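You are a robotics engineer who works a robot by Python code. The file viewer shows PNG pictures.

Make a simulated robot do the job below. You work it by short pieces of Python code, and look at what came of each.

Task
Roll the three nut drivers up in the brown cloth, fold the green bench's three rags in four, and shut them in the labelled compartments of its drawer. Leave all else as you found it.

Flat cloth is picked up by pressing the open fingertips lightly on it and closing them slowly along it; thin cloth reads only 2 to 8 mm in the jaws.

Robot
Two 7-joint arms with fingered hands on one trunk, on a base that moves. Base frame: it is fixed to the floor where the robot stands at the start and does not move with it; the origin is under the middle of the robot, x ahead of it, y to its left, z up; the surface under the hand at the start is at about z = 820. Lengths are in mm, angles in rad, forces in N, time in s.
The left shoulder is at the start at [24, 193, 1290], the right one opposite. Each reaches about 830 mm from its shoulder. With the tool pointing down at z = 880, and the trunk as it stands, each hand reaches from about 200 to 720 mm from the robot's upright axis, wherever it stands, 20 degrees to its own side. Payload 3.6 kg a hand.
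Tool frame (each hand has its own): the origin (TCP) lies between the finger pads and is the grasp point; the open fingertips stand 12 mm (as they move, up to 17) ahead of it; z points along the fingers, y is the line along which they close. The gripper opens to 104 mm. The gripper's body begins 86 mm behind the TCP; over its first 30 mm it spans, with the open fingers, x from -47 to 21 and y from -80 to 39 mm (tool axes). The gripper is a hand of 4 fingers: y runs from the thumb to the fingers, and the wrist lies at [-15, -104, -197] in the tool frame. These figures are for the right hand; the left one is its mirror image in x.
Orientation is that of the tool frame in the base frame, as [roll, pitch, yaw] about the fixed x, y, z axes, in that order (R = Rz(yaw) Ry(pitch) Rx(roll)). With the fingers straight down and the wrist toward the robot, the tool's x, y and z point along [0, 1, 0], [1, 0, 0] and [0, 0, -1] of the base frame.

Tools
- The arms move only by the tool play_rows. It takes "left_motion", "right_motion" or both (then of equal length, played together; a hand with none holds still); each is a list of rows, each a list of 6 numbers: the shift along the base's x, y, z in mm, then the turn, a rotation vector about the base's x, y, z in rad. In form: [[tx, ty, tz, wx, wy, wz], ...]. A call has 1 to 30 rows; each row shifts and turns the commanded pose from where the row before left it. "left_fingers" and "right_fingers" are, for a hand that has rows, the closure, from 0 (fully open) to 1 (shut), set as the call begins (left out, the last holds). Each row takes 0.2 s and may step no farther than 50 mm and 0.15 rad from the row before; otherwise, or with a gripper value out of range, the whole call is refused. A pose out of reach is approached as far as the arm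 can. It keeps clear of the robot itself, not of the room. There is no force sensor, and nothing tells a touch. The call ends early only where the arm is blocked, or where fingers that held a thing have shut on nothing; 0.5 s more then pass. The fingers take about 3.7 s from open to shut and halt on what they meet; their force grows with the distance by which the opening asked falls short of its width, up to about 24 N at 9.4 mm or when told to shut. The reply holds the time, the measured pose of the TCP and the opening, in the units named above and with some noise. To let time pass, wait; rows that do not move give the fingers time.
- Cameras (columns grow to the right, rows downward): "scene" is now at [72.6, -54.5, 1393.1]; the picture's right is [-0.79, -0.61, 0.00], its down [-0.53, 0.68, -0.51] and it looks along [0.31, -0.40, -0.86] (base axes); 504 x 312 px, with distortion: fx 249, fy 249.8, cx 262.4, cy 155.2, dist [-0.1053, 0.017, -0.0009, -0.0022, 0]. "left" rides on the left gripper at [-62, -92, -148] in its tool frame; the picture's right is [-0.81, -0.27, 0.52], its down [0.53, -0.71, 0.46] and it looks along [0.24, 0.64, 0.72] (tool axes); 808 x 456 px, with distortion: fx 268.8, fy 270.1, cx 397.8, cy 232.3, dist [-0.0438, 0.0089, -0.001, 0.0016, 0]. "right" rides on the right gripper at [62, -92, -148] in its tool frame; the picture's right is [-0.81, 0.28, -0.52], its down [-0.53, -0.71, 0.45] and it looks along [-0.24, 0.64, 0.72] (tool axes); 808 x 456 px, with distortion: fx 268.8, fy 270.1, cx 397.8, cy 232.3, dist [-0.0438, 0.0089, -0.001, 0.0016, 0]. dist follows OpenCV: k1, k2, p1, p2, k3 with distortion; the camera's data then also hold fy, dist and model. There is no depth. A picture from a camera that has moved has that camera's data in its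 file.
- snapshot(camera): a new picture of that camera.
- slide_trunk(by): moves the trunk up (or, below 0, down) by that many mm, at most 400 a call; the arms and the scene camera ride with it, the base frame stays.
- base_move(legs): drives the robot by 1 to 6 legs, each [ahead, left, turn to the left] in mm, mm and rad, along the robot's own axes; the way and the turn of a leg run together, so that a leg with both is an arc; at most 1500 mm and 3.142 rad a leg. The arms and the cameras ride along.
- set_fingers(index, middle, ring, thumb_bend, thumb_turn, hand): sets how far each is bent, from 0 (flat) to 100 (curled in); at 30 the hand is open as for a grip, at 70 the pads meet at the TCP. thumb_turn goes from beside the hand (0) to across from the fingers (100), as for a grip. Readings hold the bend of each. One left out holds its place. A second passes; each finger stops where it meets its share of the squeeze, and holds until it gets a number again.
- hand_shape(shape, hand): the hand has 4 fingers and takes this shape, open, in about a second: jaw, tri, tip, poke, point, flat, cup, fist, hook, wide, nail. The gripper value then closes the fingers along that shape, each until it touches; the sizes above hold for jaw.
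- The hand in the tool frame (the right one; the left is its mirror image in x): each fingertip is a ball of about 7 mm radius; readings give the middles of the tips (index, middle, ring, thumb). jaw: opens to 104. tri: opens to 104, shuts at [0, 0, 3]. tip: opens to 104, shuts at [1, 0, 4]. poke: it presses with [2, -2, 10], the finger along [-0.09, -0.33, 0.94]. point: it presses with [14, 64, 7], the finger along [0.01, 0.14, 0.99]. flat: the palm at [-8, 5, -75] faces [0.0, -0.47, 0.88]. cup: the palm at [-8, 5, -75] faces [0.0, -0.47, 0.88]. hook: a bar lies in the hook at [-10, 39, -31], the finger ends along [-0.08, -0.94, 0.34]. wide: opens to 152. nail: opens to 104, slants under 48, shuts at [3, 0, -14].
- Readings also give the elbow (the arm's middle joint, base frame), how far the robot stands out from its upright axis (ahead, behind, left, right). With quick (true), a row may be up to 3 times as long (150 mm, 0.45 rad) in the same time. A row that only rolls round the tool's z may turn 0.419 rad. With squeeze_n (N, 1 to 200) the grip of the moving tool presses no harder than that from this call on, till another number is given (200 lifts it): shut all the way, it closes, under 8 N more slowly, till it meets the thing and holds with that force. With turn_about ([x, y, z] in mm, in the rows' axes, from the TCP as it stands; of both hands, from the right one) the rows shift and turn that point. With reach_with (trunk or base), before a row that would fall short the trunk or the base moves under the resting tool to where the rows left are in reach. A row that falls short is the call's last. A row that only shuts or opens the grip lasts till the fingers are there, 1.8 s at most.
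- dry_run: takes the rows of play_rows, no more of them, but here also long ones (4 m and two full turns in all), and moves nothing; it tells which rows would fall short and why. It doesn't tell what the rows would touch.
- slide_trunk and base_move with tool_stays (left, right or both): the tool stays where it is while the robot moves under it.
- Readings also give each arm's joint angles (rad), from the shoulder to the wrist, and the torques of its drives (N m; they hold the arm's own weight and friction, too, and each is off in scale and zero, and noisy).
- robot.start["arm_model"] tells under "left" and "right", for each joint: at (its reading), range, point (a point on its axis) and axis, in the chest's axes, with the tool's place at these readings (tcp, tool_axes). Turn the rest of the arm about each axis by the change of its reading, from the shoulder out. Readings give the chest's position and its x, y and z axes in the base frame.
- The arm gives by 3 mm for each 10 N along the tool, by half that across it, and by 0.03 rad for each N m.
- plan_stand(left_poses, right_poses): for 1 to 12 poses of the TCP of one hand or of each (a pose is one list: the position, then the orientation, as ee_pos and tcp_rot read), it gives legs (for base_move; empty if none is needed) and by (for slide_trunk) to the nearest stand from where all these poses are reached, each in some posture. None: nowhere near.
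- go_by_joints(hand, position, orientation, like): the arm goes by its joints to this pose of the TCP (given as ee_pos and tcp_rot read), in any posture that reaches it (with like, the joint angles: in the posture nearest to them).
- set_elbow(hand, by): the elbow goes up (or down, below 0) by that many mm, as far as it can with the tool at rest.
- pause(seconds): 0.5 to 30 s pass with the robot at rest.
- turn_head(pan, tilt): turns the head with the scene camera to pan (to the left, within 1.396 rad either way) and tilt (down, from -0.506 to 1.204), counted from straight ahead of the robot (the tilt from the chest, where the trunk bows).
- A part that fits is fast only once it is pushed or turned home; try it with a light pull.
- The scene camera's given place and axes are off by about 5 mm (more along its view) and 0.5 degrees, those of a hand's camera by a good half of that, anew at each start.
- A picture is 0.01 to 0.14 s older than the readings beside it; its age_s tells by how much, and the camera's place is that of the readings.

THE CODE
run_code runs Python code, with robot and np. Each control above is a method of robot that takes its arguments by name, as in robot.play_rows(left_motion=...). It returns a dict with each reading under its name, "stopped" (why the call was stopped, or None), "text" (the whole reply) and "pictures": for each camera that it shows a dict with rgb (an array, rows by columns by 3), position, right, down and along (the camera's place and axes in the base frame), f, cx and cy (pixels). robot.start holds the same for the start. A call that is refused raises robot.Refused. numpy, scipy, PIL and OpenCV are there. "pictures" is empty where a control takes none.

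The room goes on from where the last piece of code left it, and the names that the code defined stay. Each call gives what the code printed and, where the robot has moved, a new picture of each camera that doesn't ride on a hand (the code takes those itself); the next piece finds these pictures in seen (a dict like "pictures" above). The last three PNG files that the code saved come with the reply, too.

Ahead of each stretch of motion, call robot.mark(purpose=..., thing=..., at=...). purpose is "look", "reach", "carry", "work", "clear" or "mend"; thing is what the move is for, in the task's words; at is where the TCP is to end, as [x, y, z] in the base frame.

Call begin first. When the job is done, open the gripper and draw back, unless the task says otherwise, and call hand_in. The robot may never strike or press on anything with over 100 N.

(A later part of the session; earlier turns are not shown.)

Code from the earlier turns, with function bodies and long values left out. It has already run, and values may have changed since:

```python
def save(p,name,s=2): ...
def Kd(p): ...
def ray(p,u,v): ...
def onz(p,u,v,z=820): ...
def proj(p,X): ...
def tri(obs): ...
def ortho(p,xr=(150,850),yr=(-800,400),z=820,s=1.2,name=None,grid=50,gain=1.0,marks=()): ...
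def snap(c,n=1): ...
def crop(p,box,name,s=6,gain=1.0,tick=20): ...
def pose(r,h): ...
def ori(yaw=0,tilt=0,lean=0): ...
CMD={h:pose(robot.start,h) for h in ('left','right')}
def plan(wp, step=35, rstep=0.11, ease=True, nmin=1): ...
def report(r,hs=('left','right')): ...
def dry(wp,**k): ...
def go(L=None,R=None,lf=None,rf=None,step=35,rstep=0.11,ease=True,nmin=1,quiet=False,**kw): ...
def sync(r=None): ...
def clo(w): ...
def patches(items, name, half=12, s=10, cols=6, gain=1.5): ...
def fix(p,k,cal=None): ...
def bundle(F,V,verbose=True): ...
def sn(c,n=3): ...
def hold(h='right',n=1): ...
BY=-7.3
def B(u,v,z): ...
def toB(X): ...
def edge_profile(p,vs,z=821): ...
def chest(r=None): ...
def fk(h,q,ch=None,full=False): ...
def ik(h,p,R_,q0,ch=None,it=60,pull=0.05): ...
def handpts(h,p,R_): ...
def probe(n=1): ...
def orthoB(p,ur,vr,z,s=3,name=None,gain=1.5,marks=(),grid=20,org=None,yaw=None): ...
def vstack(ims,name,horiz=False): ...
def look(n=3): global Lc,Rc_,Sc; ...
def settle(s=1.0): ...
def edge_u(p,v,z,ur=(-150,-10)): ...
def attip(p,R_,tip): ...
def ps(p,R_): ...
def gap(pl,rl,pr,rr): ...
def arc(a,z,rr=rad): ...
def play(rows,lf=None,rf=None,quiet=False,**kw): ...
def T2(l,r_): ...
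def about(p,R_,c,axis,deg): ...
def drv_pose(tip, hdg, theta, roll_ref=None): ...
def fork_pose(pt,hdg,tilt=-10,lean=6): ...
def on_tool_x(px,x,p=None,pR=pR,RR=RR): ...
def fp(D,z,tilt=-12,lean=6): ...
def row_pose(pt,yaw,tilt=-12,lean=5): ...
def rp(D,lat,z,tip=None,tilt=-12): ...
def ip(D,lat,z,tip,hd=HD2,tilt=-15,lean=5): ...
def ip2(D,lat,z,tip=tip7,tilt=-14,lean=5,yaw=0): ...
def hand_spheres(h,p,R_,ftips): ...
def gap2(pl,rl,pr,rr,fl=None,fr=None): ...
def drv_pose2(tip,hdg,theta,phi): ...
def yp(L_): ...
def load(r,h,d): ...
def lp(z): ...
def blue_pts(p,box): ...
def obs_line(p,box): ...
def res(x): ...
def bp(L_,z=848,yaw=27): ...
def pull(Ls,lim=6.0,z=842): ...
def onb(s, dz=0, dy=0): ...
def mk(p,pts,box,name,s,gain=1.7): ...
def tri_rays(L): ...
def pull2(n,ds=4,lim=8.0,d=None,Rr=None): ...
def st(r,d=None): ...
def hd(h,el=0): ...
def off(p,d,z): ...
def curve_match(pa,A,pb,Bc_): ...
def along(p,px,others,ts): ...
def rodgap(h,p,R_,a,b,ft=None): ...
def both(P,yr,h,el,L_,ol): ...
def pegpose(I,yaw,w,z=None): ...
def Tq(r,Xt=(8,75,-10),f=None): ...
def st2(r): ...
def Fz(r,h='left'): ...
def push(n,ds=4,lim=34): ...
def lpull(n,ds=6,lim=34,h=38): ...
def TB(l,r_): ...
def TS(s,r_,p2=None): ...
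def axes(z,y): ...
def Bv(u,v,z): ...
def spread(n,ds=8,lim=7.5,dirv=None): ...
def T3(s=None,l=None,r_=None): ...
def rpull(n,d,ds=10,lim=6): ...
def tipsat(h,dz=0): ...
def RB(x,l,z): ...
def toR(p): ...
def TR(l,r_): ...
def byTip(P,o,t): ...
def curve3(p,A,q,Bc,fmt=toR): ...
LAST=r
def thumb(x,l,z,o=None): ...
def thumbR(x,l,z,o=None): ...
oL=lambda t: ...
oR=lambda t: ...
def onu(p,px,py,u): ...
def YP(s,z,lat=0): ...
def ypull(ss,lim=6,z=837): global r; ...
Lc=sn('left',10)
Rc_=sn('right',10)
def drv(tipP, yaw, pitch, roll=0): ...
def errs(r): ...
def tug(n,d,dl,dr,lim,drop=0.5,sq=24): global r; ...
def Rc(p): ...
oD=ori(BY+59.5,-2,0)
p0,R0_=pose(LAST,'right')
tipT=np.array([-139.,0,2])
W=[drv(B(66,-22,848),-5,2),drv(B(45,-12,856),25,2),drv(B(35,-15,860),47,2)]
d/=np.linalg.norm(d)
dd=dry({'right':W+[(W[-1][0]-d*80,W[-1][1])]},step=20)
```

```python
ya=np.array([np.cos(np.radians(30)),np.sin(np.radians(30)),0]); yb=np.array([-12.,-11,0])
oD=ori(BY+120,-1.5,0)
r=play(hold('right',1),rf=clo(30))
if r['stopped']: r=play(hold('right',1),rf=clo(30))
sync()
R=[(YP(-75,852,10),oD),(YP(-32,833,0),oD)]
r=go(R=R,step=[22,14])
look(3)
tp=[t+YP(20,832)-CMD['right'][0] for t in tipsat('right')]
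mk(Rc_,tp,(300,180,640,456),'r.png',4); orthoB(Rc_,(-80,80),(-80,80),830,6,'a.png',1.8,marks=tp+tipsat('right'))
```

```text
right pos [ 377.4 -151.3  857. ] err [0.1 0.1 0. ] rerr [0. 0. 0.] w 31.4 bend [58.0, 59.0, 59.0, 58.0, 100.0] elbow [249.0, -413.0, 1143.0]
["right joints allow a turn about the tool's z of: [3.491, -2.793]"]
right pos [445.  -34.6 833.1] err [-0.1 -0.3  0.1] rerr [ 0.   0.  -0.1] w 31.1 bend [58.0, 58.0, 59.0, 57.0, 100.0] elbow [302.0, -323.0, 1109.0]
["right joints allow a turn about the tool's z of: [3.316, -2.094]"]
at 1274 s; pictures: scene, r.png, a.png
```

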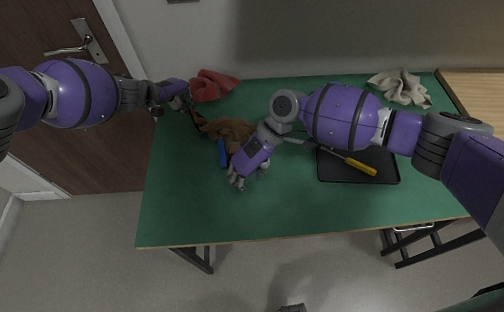

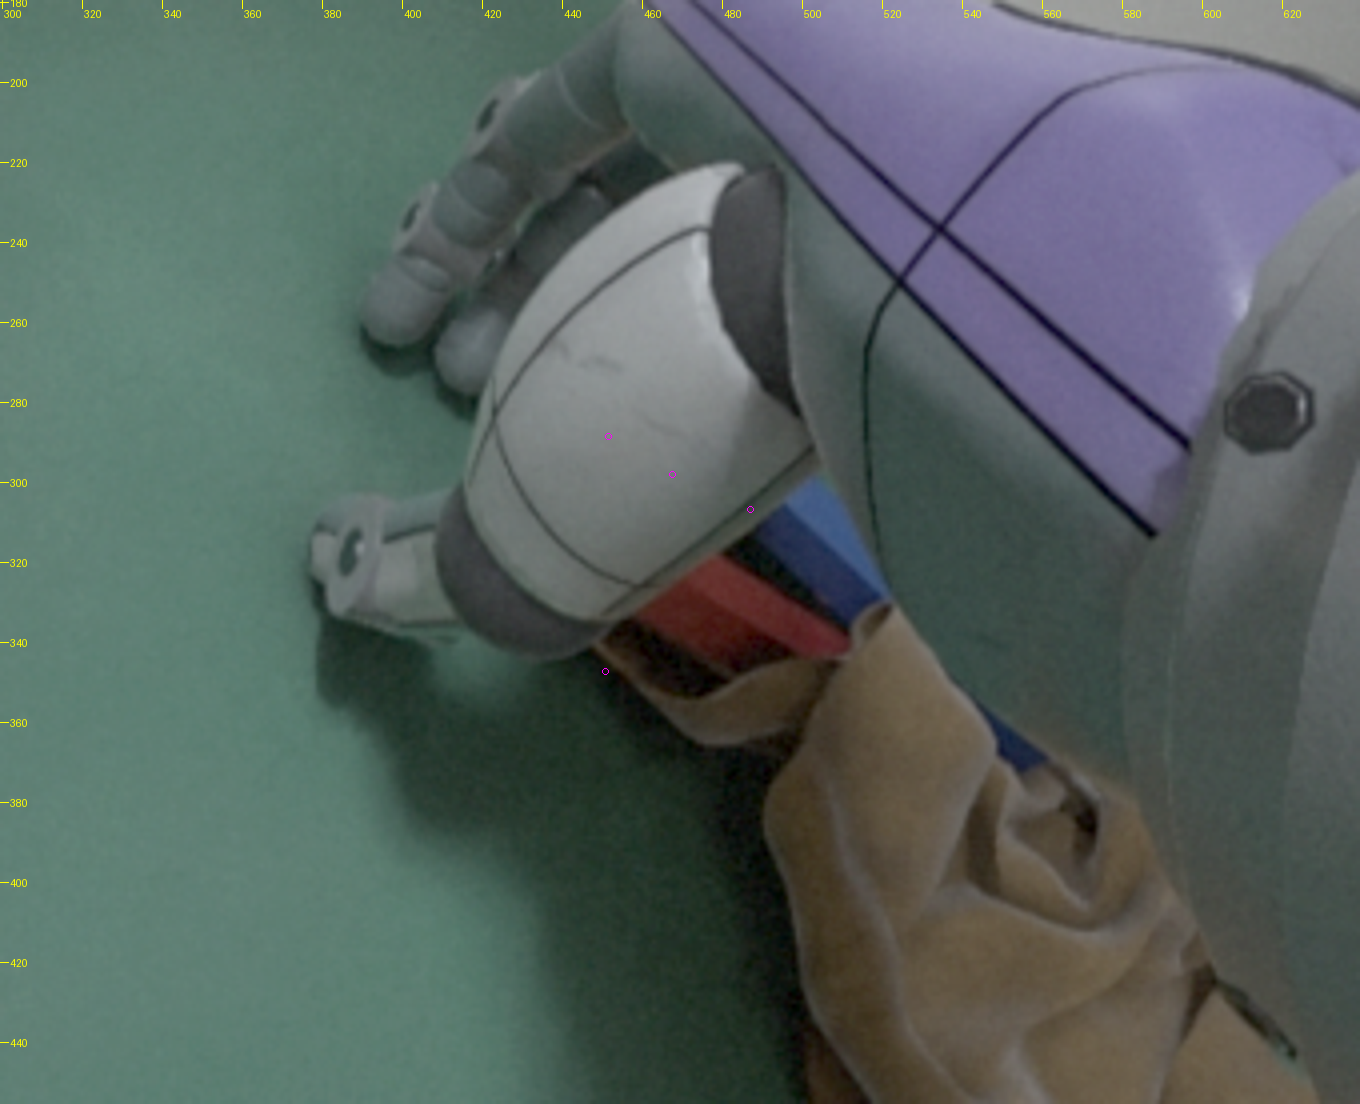

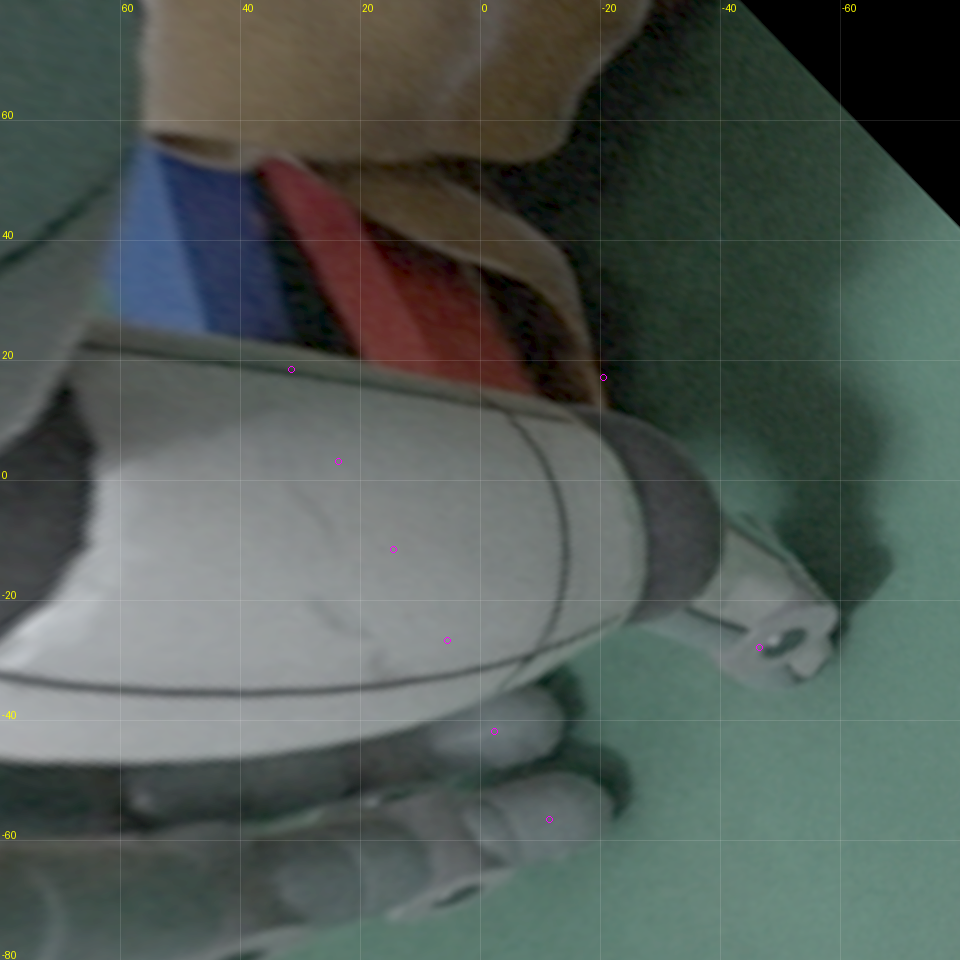

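```python
r=go(R=[(YP(-8,832,-4),oD),(YP(20,831.7,-3),oD)],step=9)
r=play(hold('right',1),rf=1.0,squeeze_n=24)
look(3)
crop(Rc_,(300,180,640,456),'r.png',4,1.8); crop(Lc,(380,100,808,456),'l.png',3,1.8)
p0,R0_=pose(LAST,'right'); print(toB(p0))
```

```text
right pos [490.6 -12.4 833. ] err [-1.3 -0.9  1.3] rerr [-0.2  0.1 -0.1] w 30.8 bend [58.0, 58.0, 59.0, 58.0, 100.0] elbow [326.0, -274.0, 1112.0]
["right joints allow a turn about the tool's z of: [3.665, -0.873]"]
right pos [493.2 -12.8 834. ] err [ 1.3 -1.3  2.3] rerr [-0.2 -0.3 -0. ] w 5.6 bend [69.0, 68.0, 68.0, 65.0, 100.0] elbow [327.0, -274.0, 1113.0]
["right joints allow a turn about the tool's z of: [3.665, -0.873]"]
[5.28245347e+00 4.75063537e-01 8.34000000e+02]
at 1283 s; pictures: scene, r.png, l.png
```

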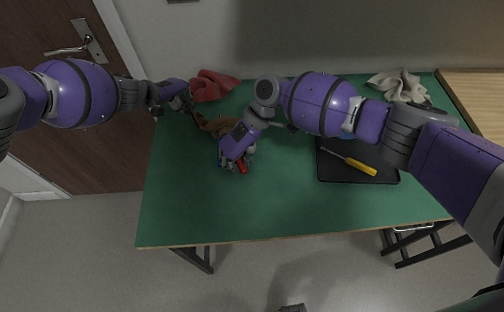

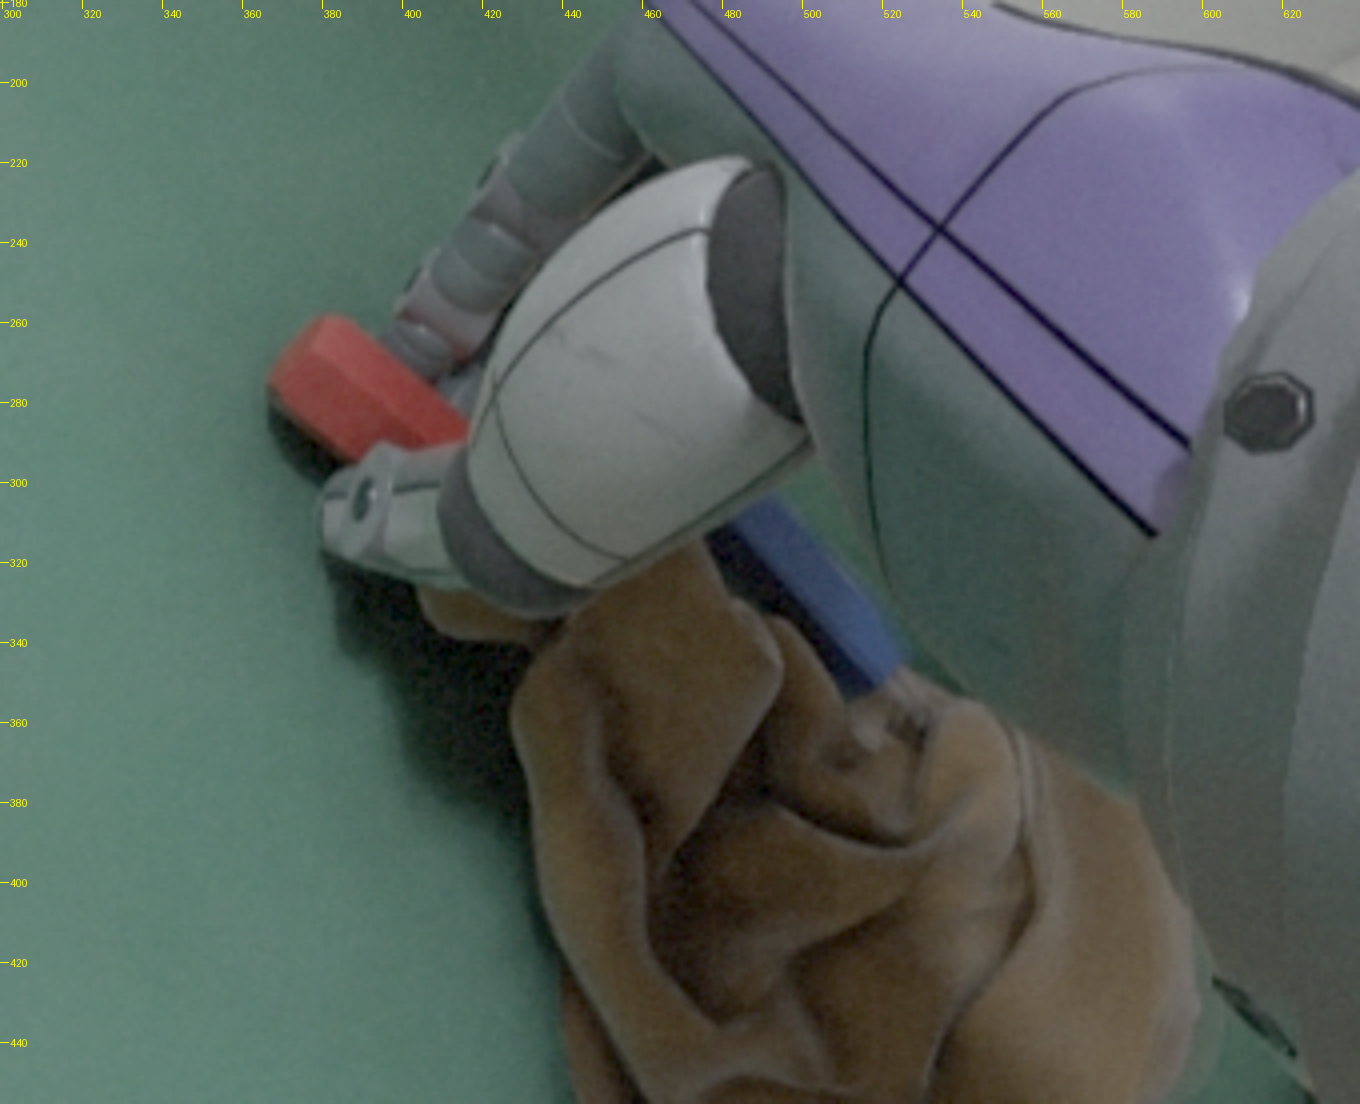

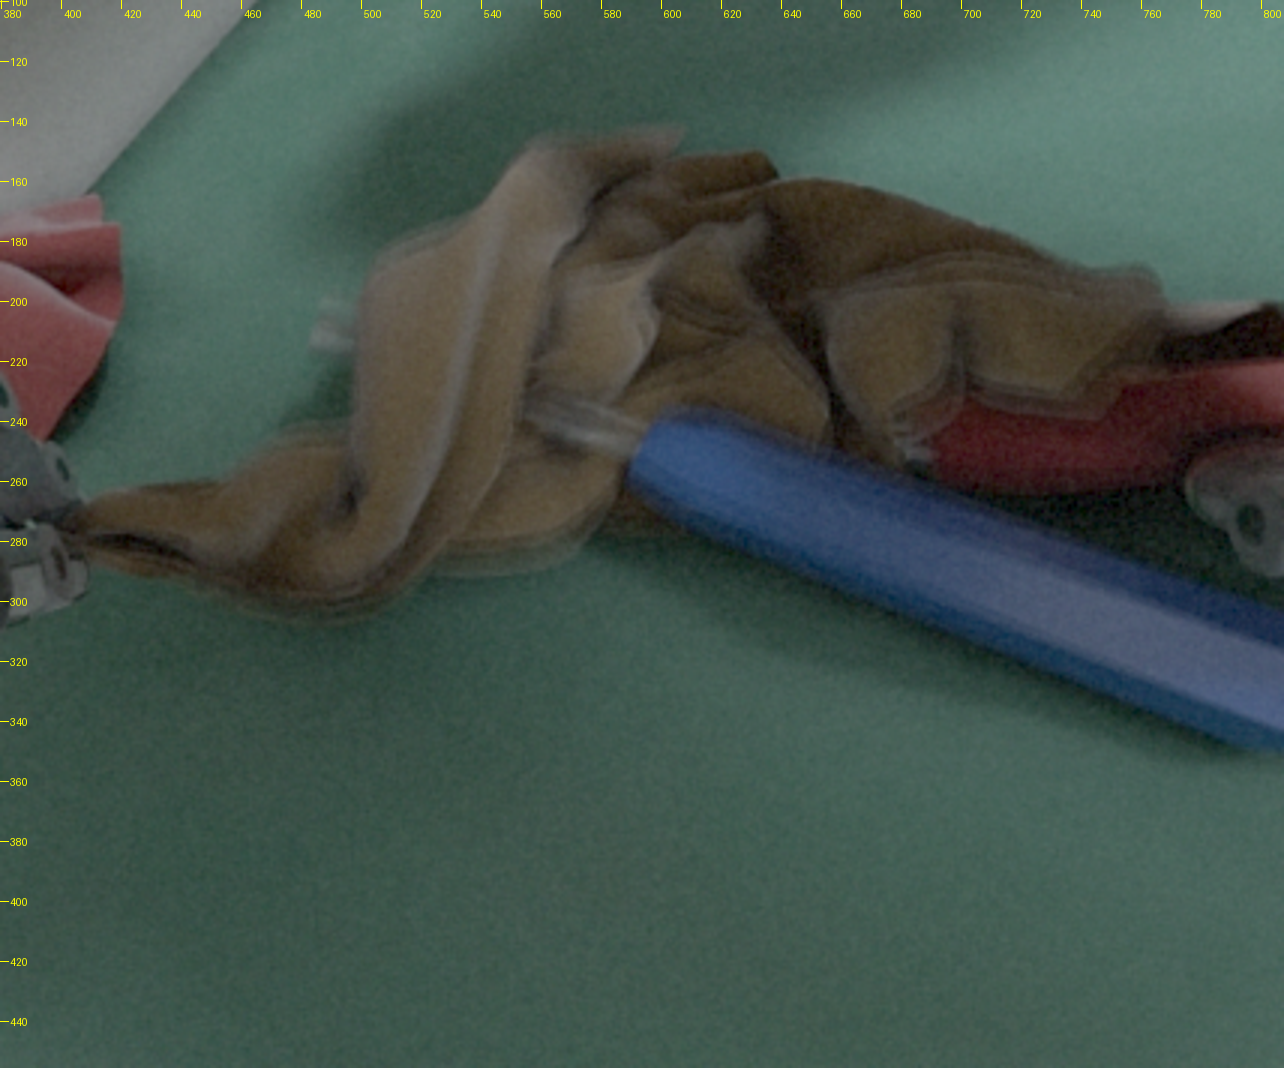

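```python
W=[drv(B(100,48,850),33,2),drv(B(25,-22,860),47,2)]
dd=dry({'right':W+[(W[-1][0]-d*80,W[-1][1])]},step=20); print([toB(p).round() for p,_ in W])
if 'every row' in dd['text']:
    r=go(R=W,step=18)
    tug(8,d,0.5,7,11)
    look(2)
    crop(Rc_,(300,180,700,456),'r.png',3,1.8); crop(Lc,(380,100,808,456),'l.png',3,1.8); crop(Sc,(160,90,330,220),'s.png',7,1.5)
```

```text
dry 14 every row is in reach
right fingertips at the last pose, as now bent (base frame): [[333.0, -172.0, 851.0], [344.0, -164.0, 851.0], [357.0, -155.0, 857.0], [352.0, -192.0, 850.0]]
[array([-17., -28., 847.]), array([ -70., -124.,  857.])]
right pos [ 404.3 -125.5  858.3] err [1.3 0.9 1.2] rerr [ 0.3 -0.3  0. ] w 4.5 bend [66.0, 68.0, 70.0, 65.0, 100.0] elbow [270.0, -388.0, 1133.0]
["right joints allow a turn about the tool's z of: [3.491, -2.618]"]
0 e 9.1 3.9 [66.0, 67.0, 70.0, 65.0] [68.0, 71.0, 72.0, 70.0] None
1 e 11.9 3.9 [66.0, 67.0, 69.0, 65.0] [68.0, 71.0, 72.0, 70.0] None
at 1291 s; pictures: scene, r.png, l.png, s.png
```

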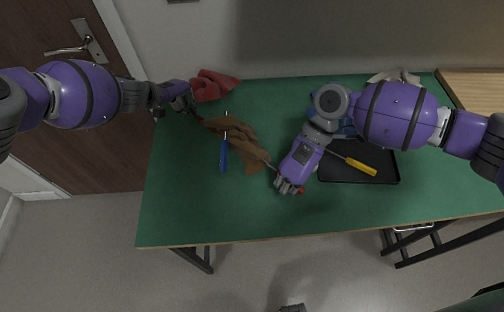

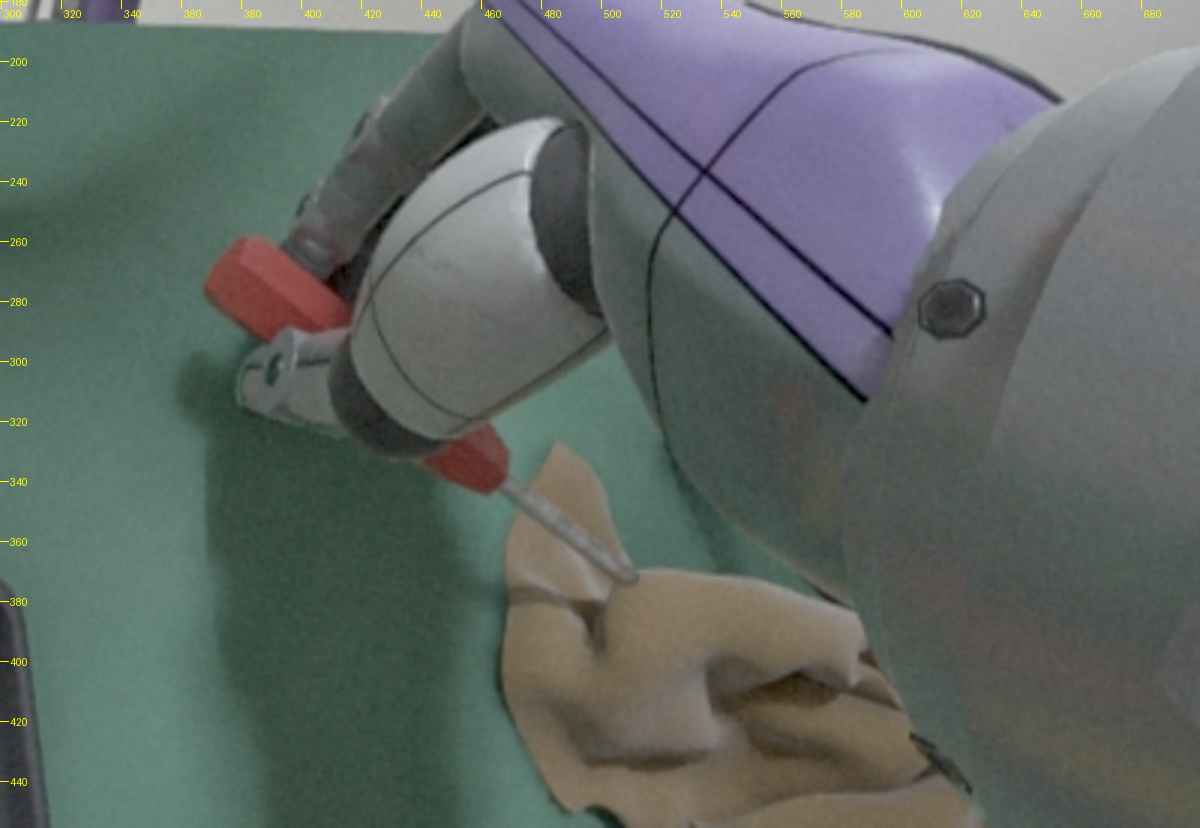

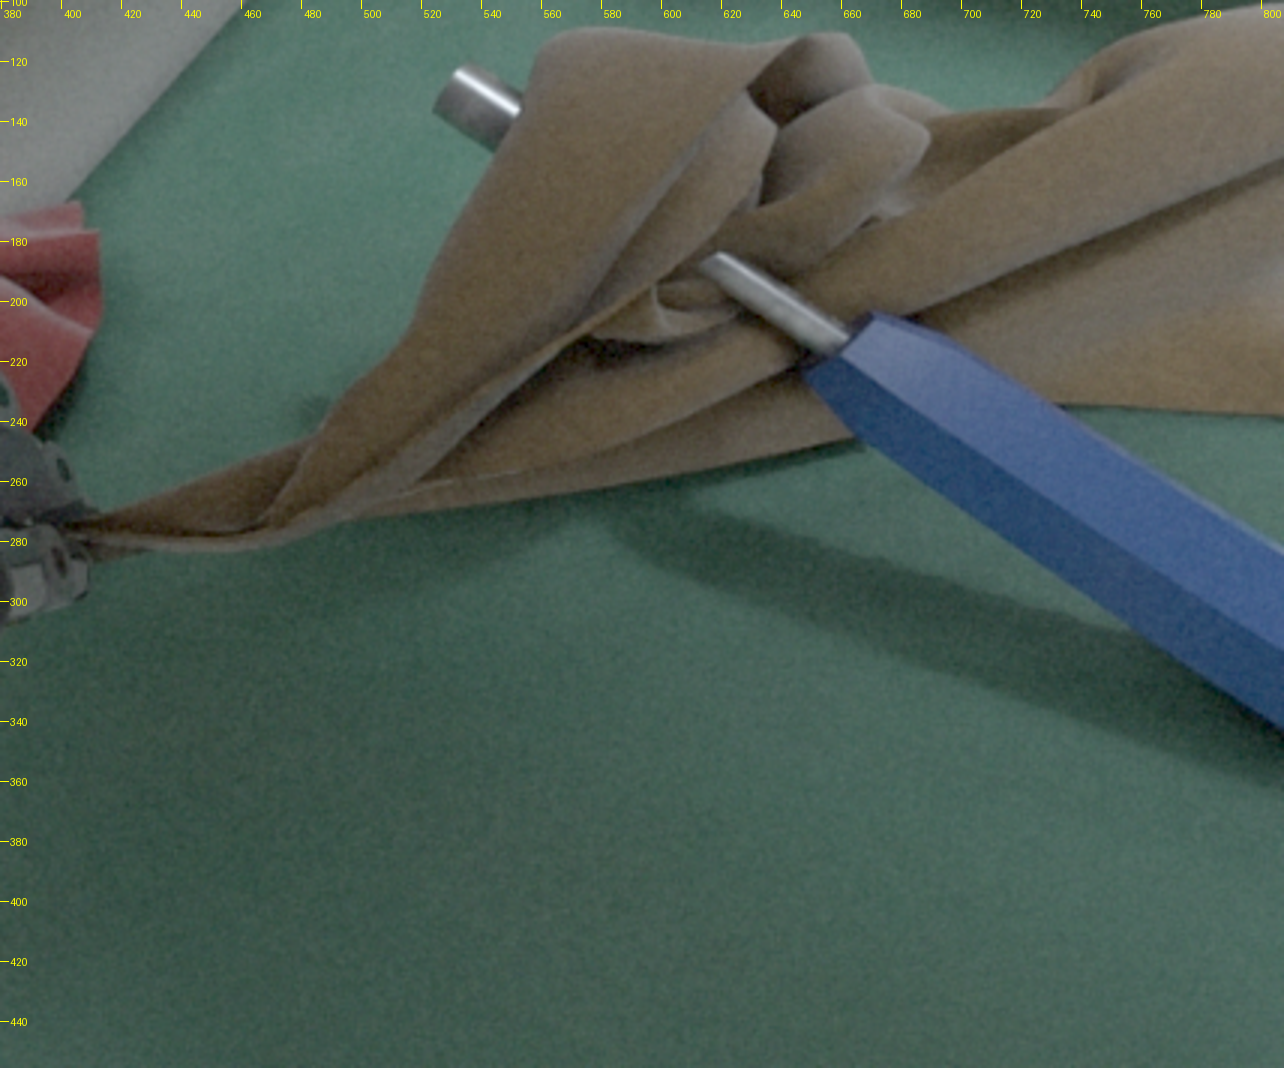

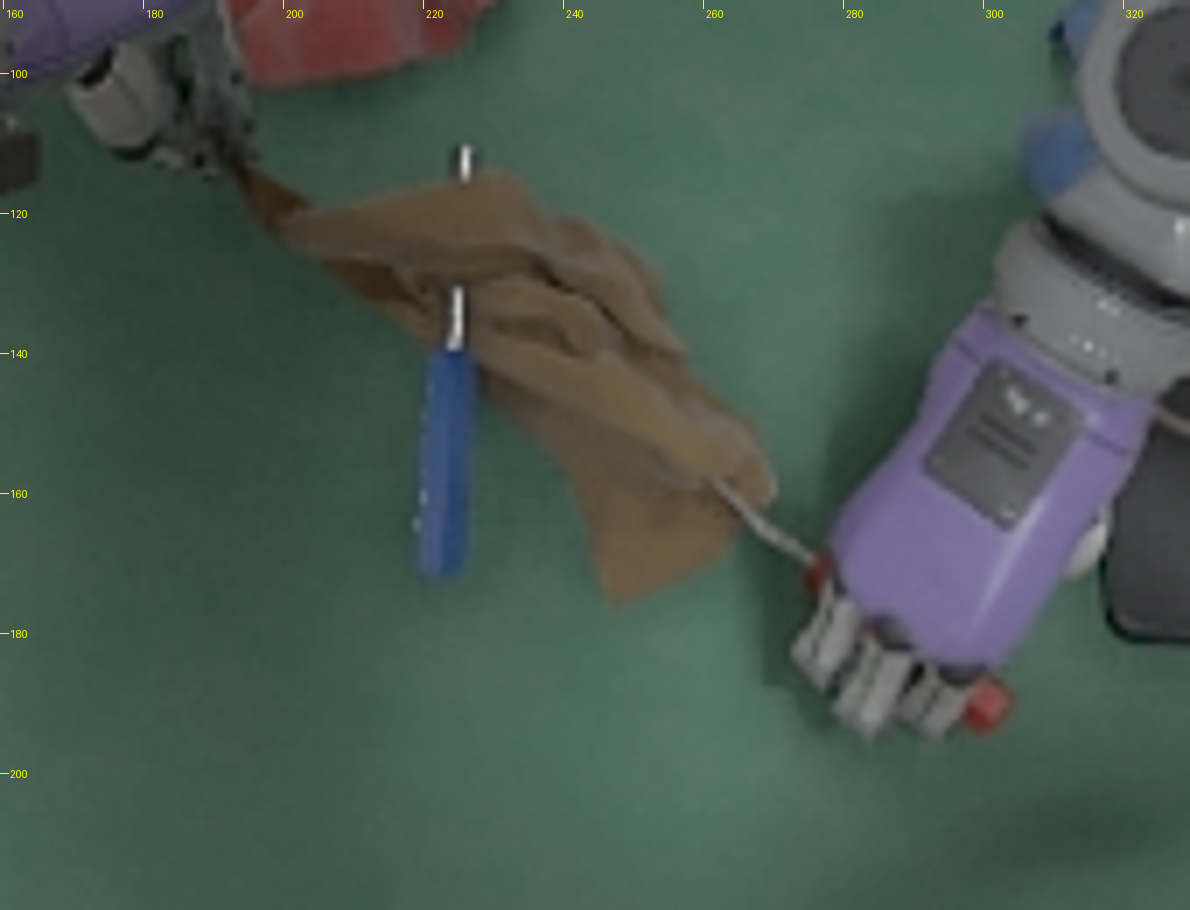

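```python
def wig(seq,T0,hd,d,lim=22):
    global r
    top=0
    for (ds,yw,pt,rl) in seq:
        P=drv(T0-d*ds,hd+yw,2+pt,rl)
        r=go(L=[CMD['left']],R=[P],step=16,rstep=0.1,quiet=True,squeeze_n=24)
        eL,eR=errs(r); e=-(Bv(*(eL-eR))@d)
        print((ds,yw,pt,rl),'e',round(e,1),r['right_gripper_width'],r['right_bend'][:4],r['stopped'])
        if r['stopped'] or e>lim or (top>4 and e<top*0.35): break
        top=max(top,e)
T0=CMD['right'][0]+CMD['right'][1].apply(tipT); print(toB(T0))
wig([(2,0,-14,0),(5,-14,-6,10),(8,-6,3,0),(11,6,-6,-10),(14,0,-14,0),(17,-10,-4,10),(20,0,0,0)],T0,47,d)
look(2)
crop(Rc_,(300,180,700,456),'r.png',3,1.8); crop(Sc,(160,90,330,220),'s.png',7,1.5)
```

```text
[ 15.45631665 -32.2343474  859.58018887]
(2, 0, -14, 0) e -2.1 2.2 [70.0, 74.0, 71.0, 71.0] None
left pos [685.3 108.7 873.2] err [ 0.3 -0.1  0.1] rerr [-0.1 -0.1  0. ] w 0.0 bend [67.0, 71.0, 72.0, 70.0, 100.0] elbow [376.0, 276.0, 1229.0]
right pos [ 390.2 -133.1  888. ] err [ 19.6 -22.9  16.9] rerr [-11.5   1.3  13.7] w 0.0 bend [70.0, 71.0, 71.0, 71.0, 100.0] elbow [291.0, -375.0, 1146.0]
STOPPED stopped in row 1 (right hand): the held thing left the tool; the commanded pose is now the measured one
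["left joints allow a turn about the tool's z of: [0.349, -1.92]", "right joints allow a turn about the tool's z of: [2.793, -2.094]", 'stopped in row 1 (right hand): the held thing left the tool; the commanded pose is now the measured one']
(5, -14, -6, 10) e -0.0 0.0 [70.0, 71.0, 71.0, 71.0] stopped in row 1 (right hand): the held thing left the tool; the commanded pose is now the measured one
at 1294 s; pictures: scene, r.png, s.png
```

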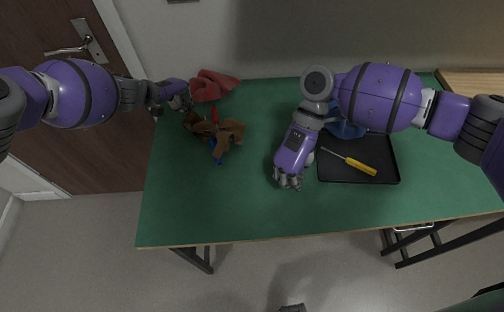

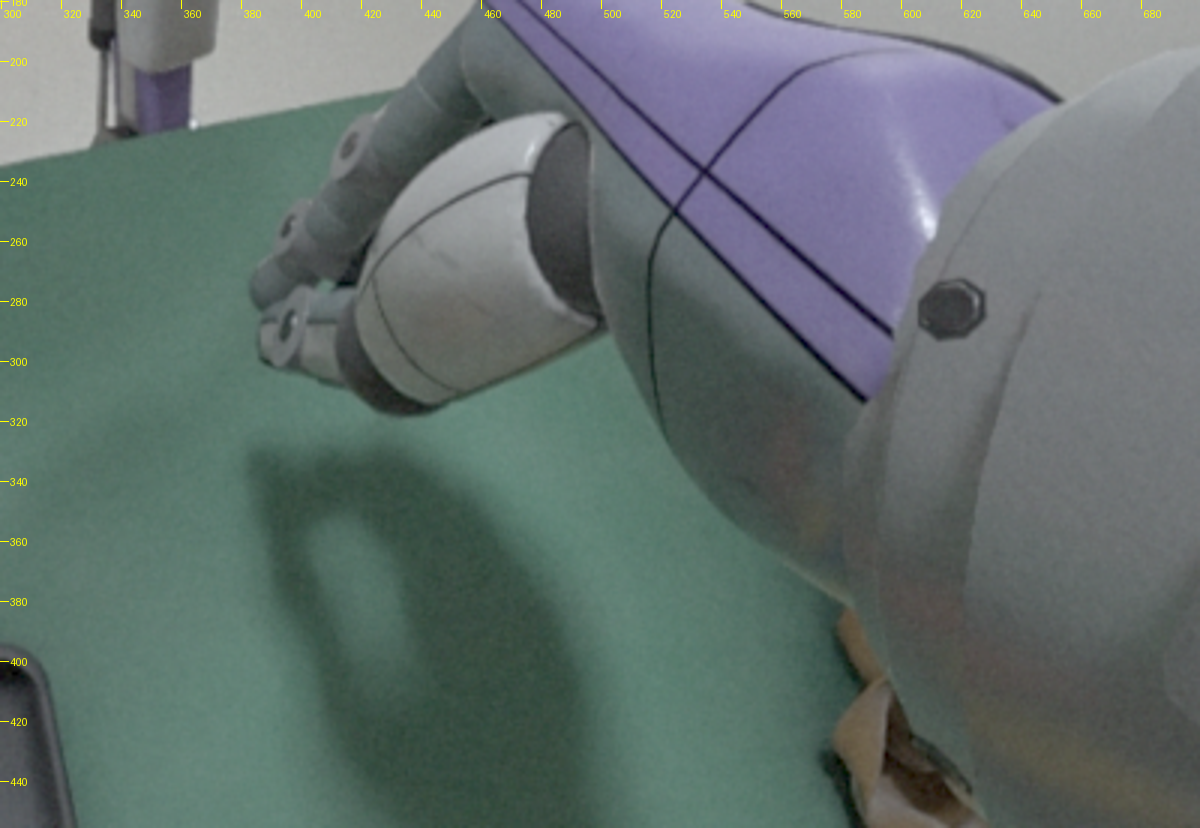

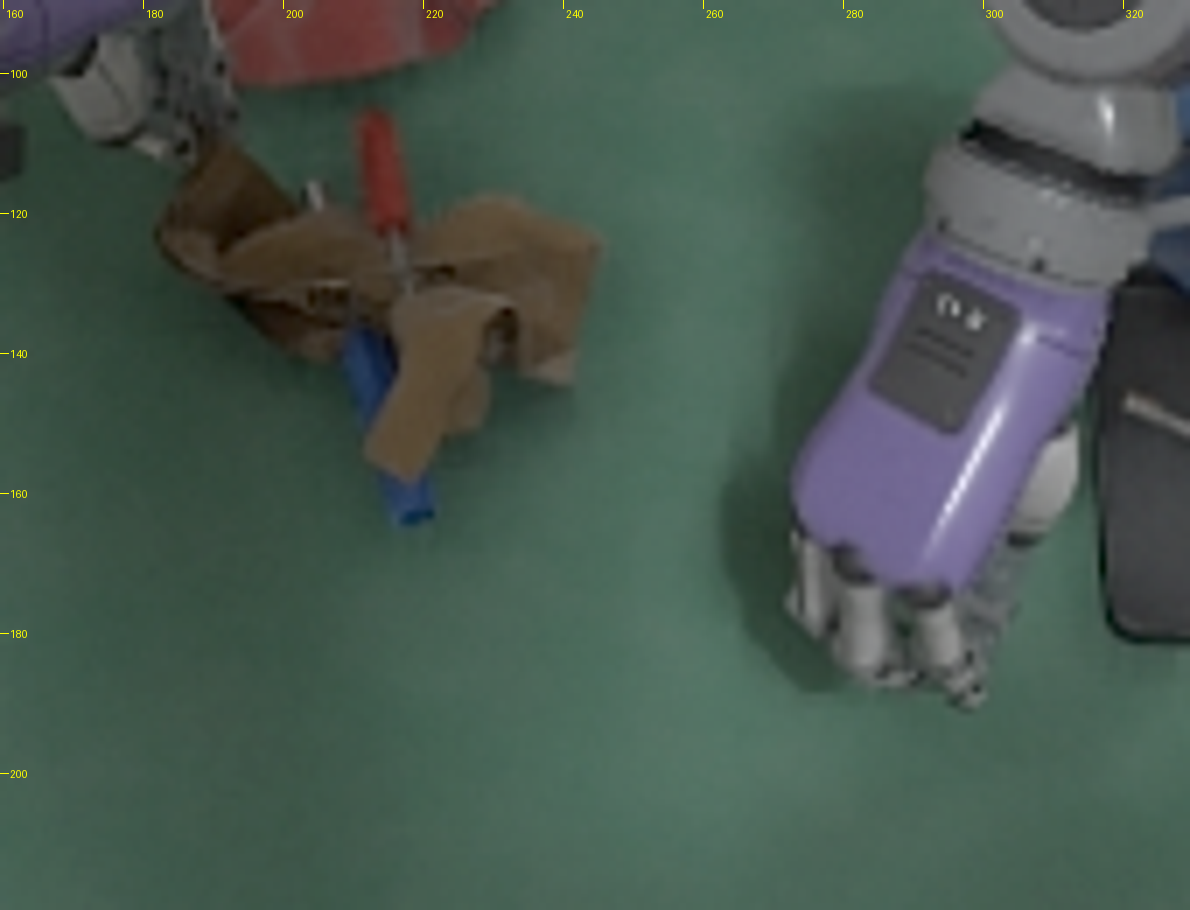

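```python
look(4)
crop(Lc,(380,60,808,456),'l.png',3,1.8); orthoB(Sc,(-20,260),(-60,200),830,4,'a.png',1.8); orthoB(Lc,(-20,260),(-60,200),830,4,'b.png',1.8)
```

```text
at 1294 s; pictures: l.png, a.png, b.png
```

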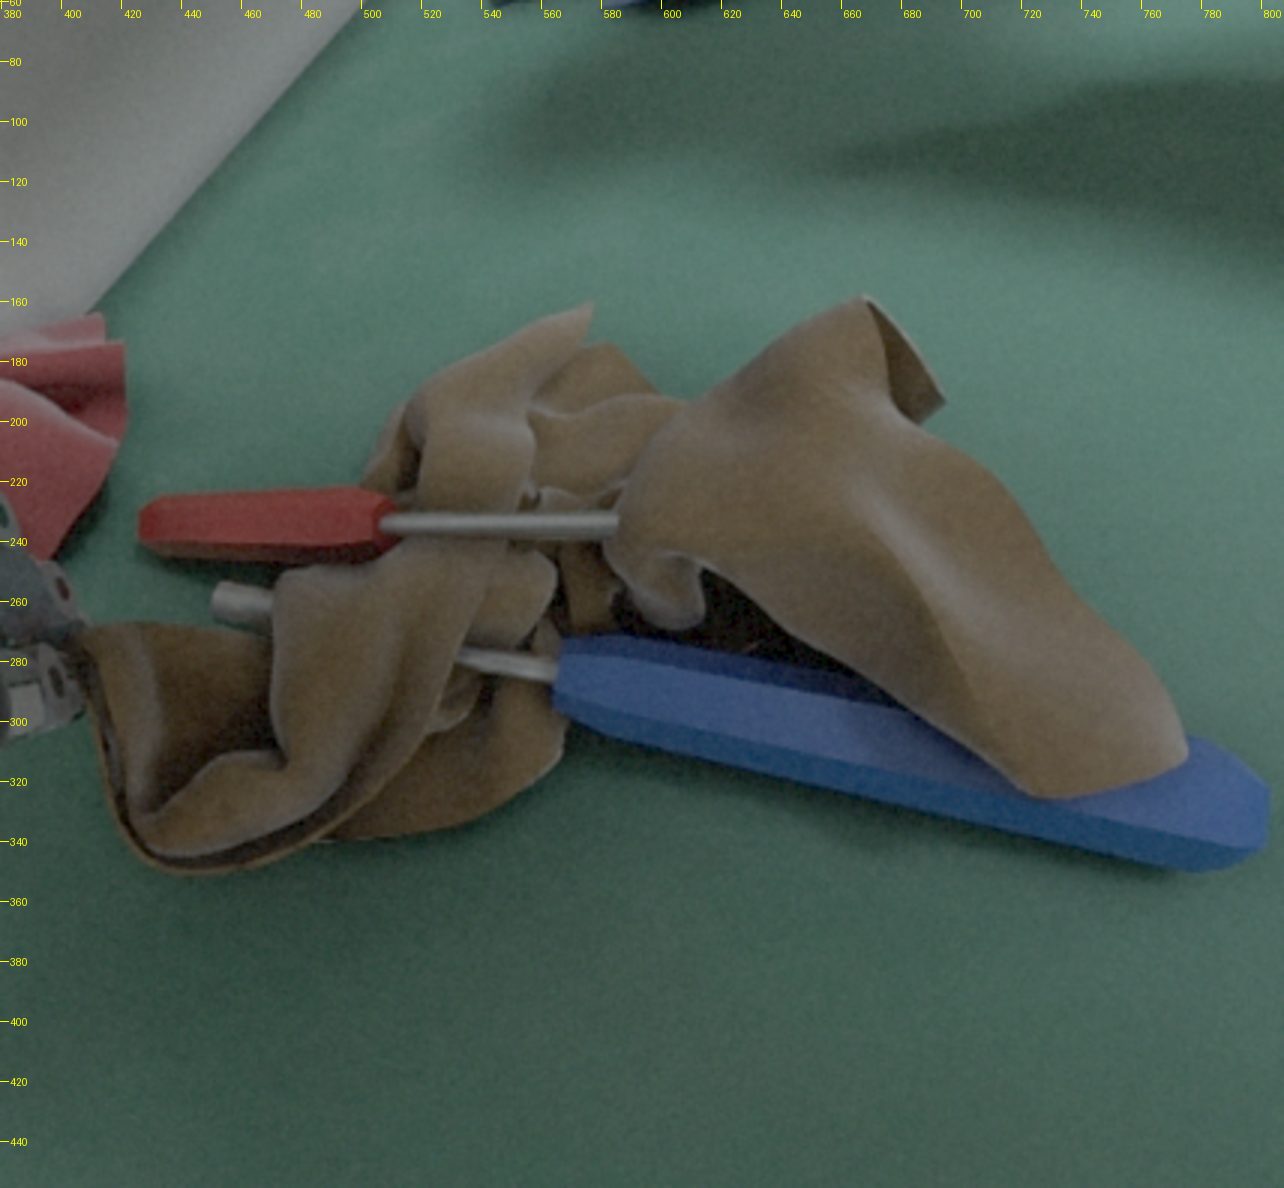

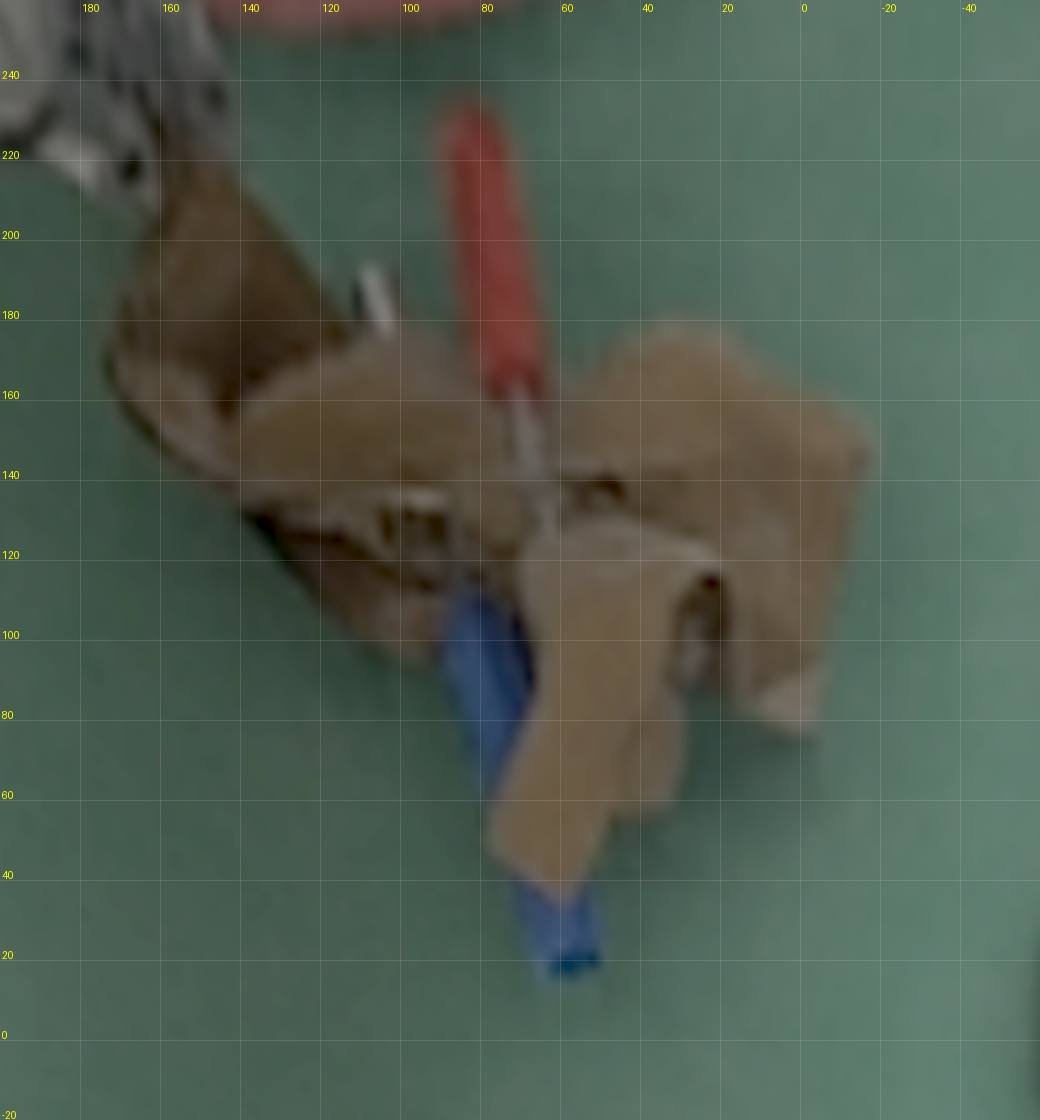

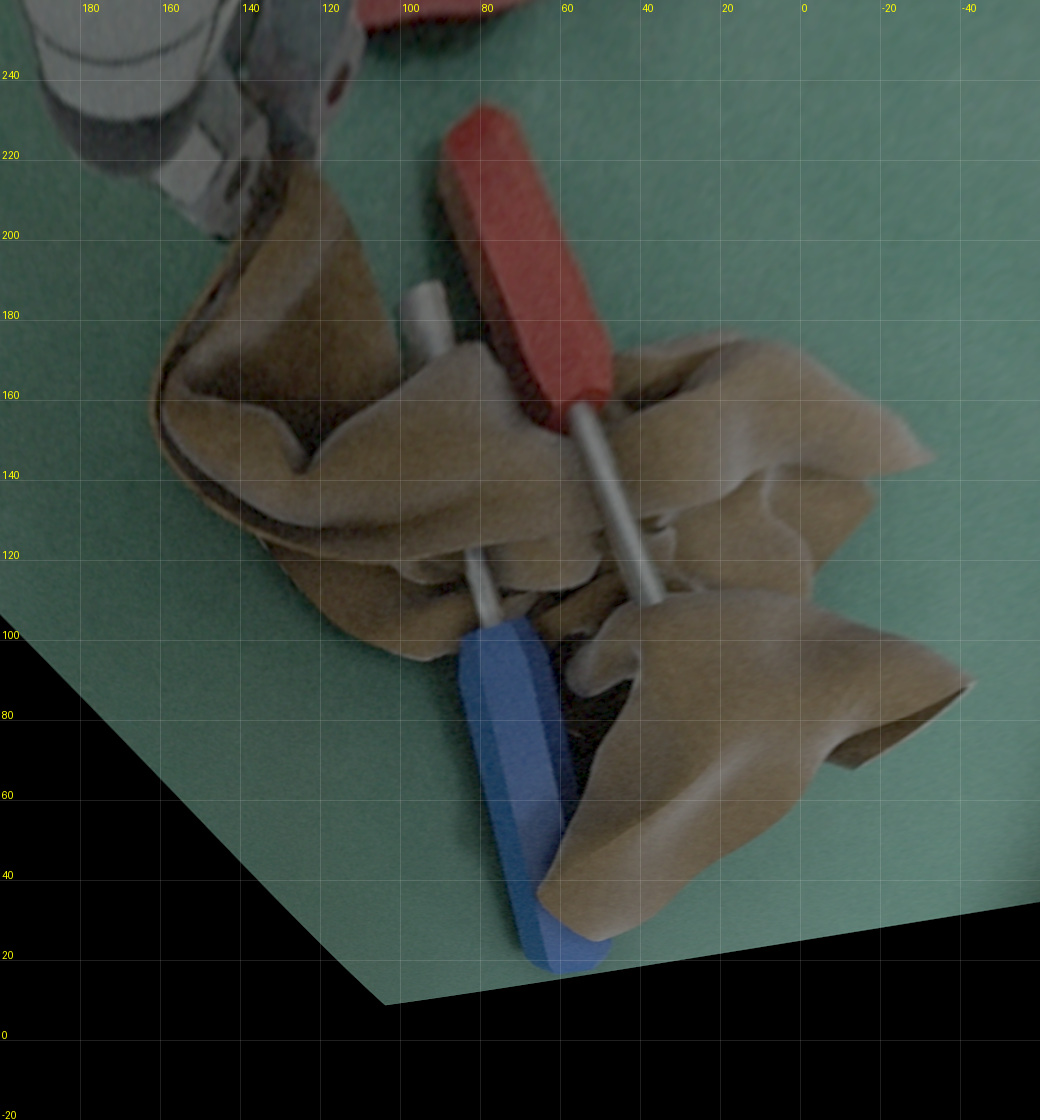

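```python
Rc_=sn('right',3)
for n,s,l in [('cornerA',(218,158.3),(773,311)),('cornerB',(211.7,154.5),(722,323)),('stitch',(217.5,131),(585,234)),('neck',(216.3,122.5),(506,234)),('butt',(213,106),(428,234)),('K4',(241.5,144.5),(694,193)),('K2',(245.5,124),(577,161))]:
    print(n,T3(s,l,None))
curve3(Lc,[(605,243),(640,265),(680,295),(700,215),(735,255),(760,285)],Sc,[(215.5,134),(216.5,143),(212,154),(218,158),(222.5,151),(226,143),(228,135),(231,133)],fmt=toB)
crop(Sc,(195,100,255,170),'s.png',16,1.8,5)
```

```text
cornerA (array([ 27.,  58., 842.]), array([0.4, 0.4]), 179)
cornerB (array([ 38.,  74., 846.]), array([0.2, 0.2]), 161)
stitch (array([ 99.,  58., 864.]), array([1.9, 1.9]), 119)
neck (array([148.,  66., 846.]), array([0.6, 0.6]), 90)
butt (array([231.,  82., 829.]), array([0.8, 0.8]), 92)
K4 (array([ 68.,  -5., 840.]), array([1., 1.]), 191)
K2 (array([138., -18., 843.]), array([0.2, 0.2]), 172)
(605, 243) [(array([ 87.,  63., 865.]), array([216., 135.])), (array([ 97.,  37., 827.]), array([227., 140.]))]
(640, 265) [(array([ 71.,  61., 852.]), array([216., 143.])), (array([ 76.,  44., 824.]), array([224., 147.]))]
(680, 295) [(array([ 53.,  68., 848.]), array([214., 149.])), (array([ 54.,  54., 822.]), array([221., 154.]))]
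(700, 215) [(array([ 57.,  56., 892.]), array([216., 138.])), (array([ 58.,  34., 865.]), array([226., 143.]))]
(735, 255) [(array([ 44.,  60., 876.]), array([215., 146.])), (array([ 43.,  44., 855.]), array([223., 151.]))]
(760, 285) [(array([ 35.,  65., 869.]), array([213., 150.])), (array([ 33.,  52., 849.]), array([220., 155.]))]
at 1294 s; pictures: s.png
```

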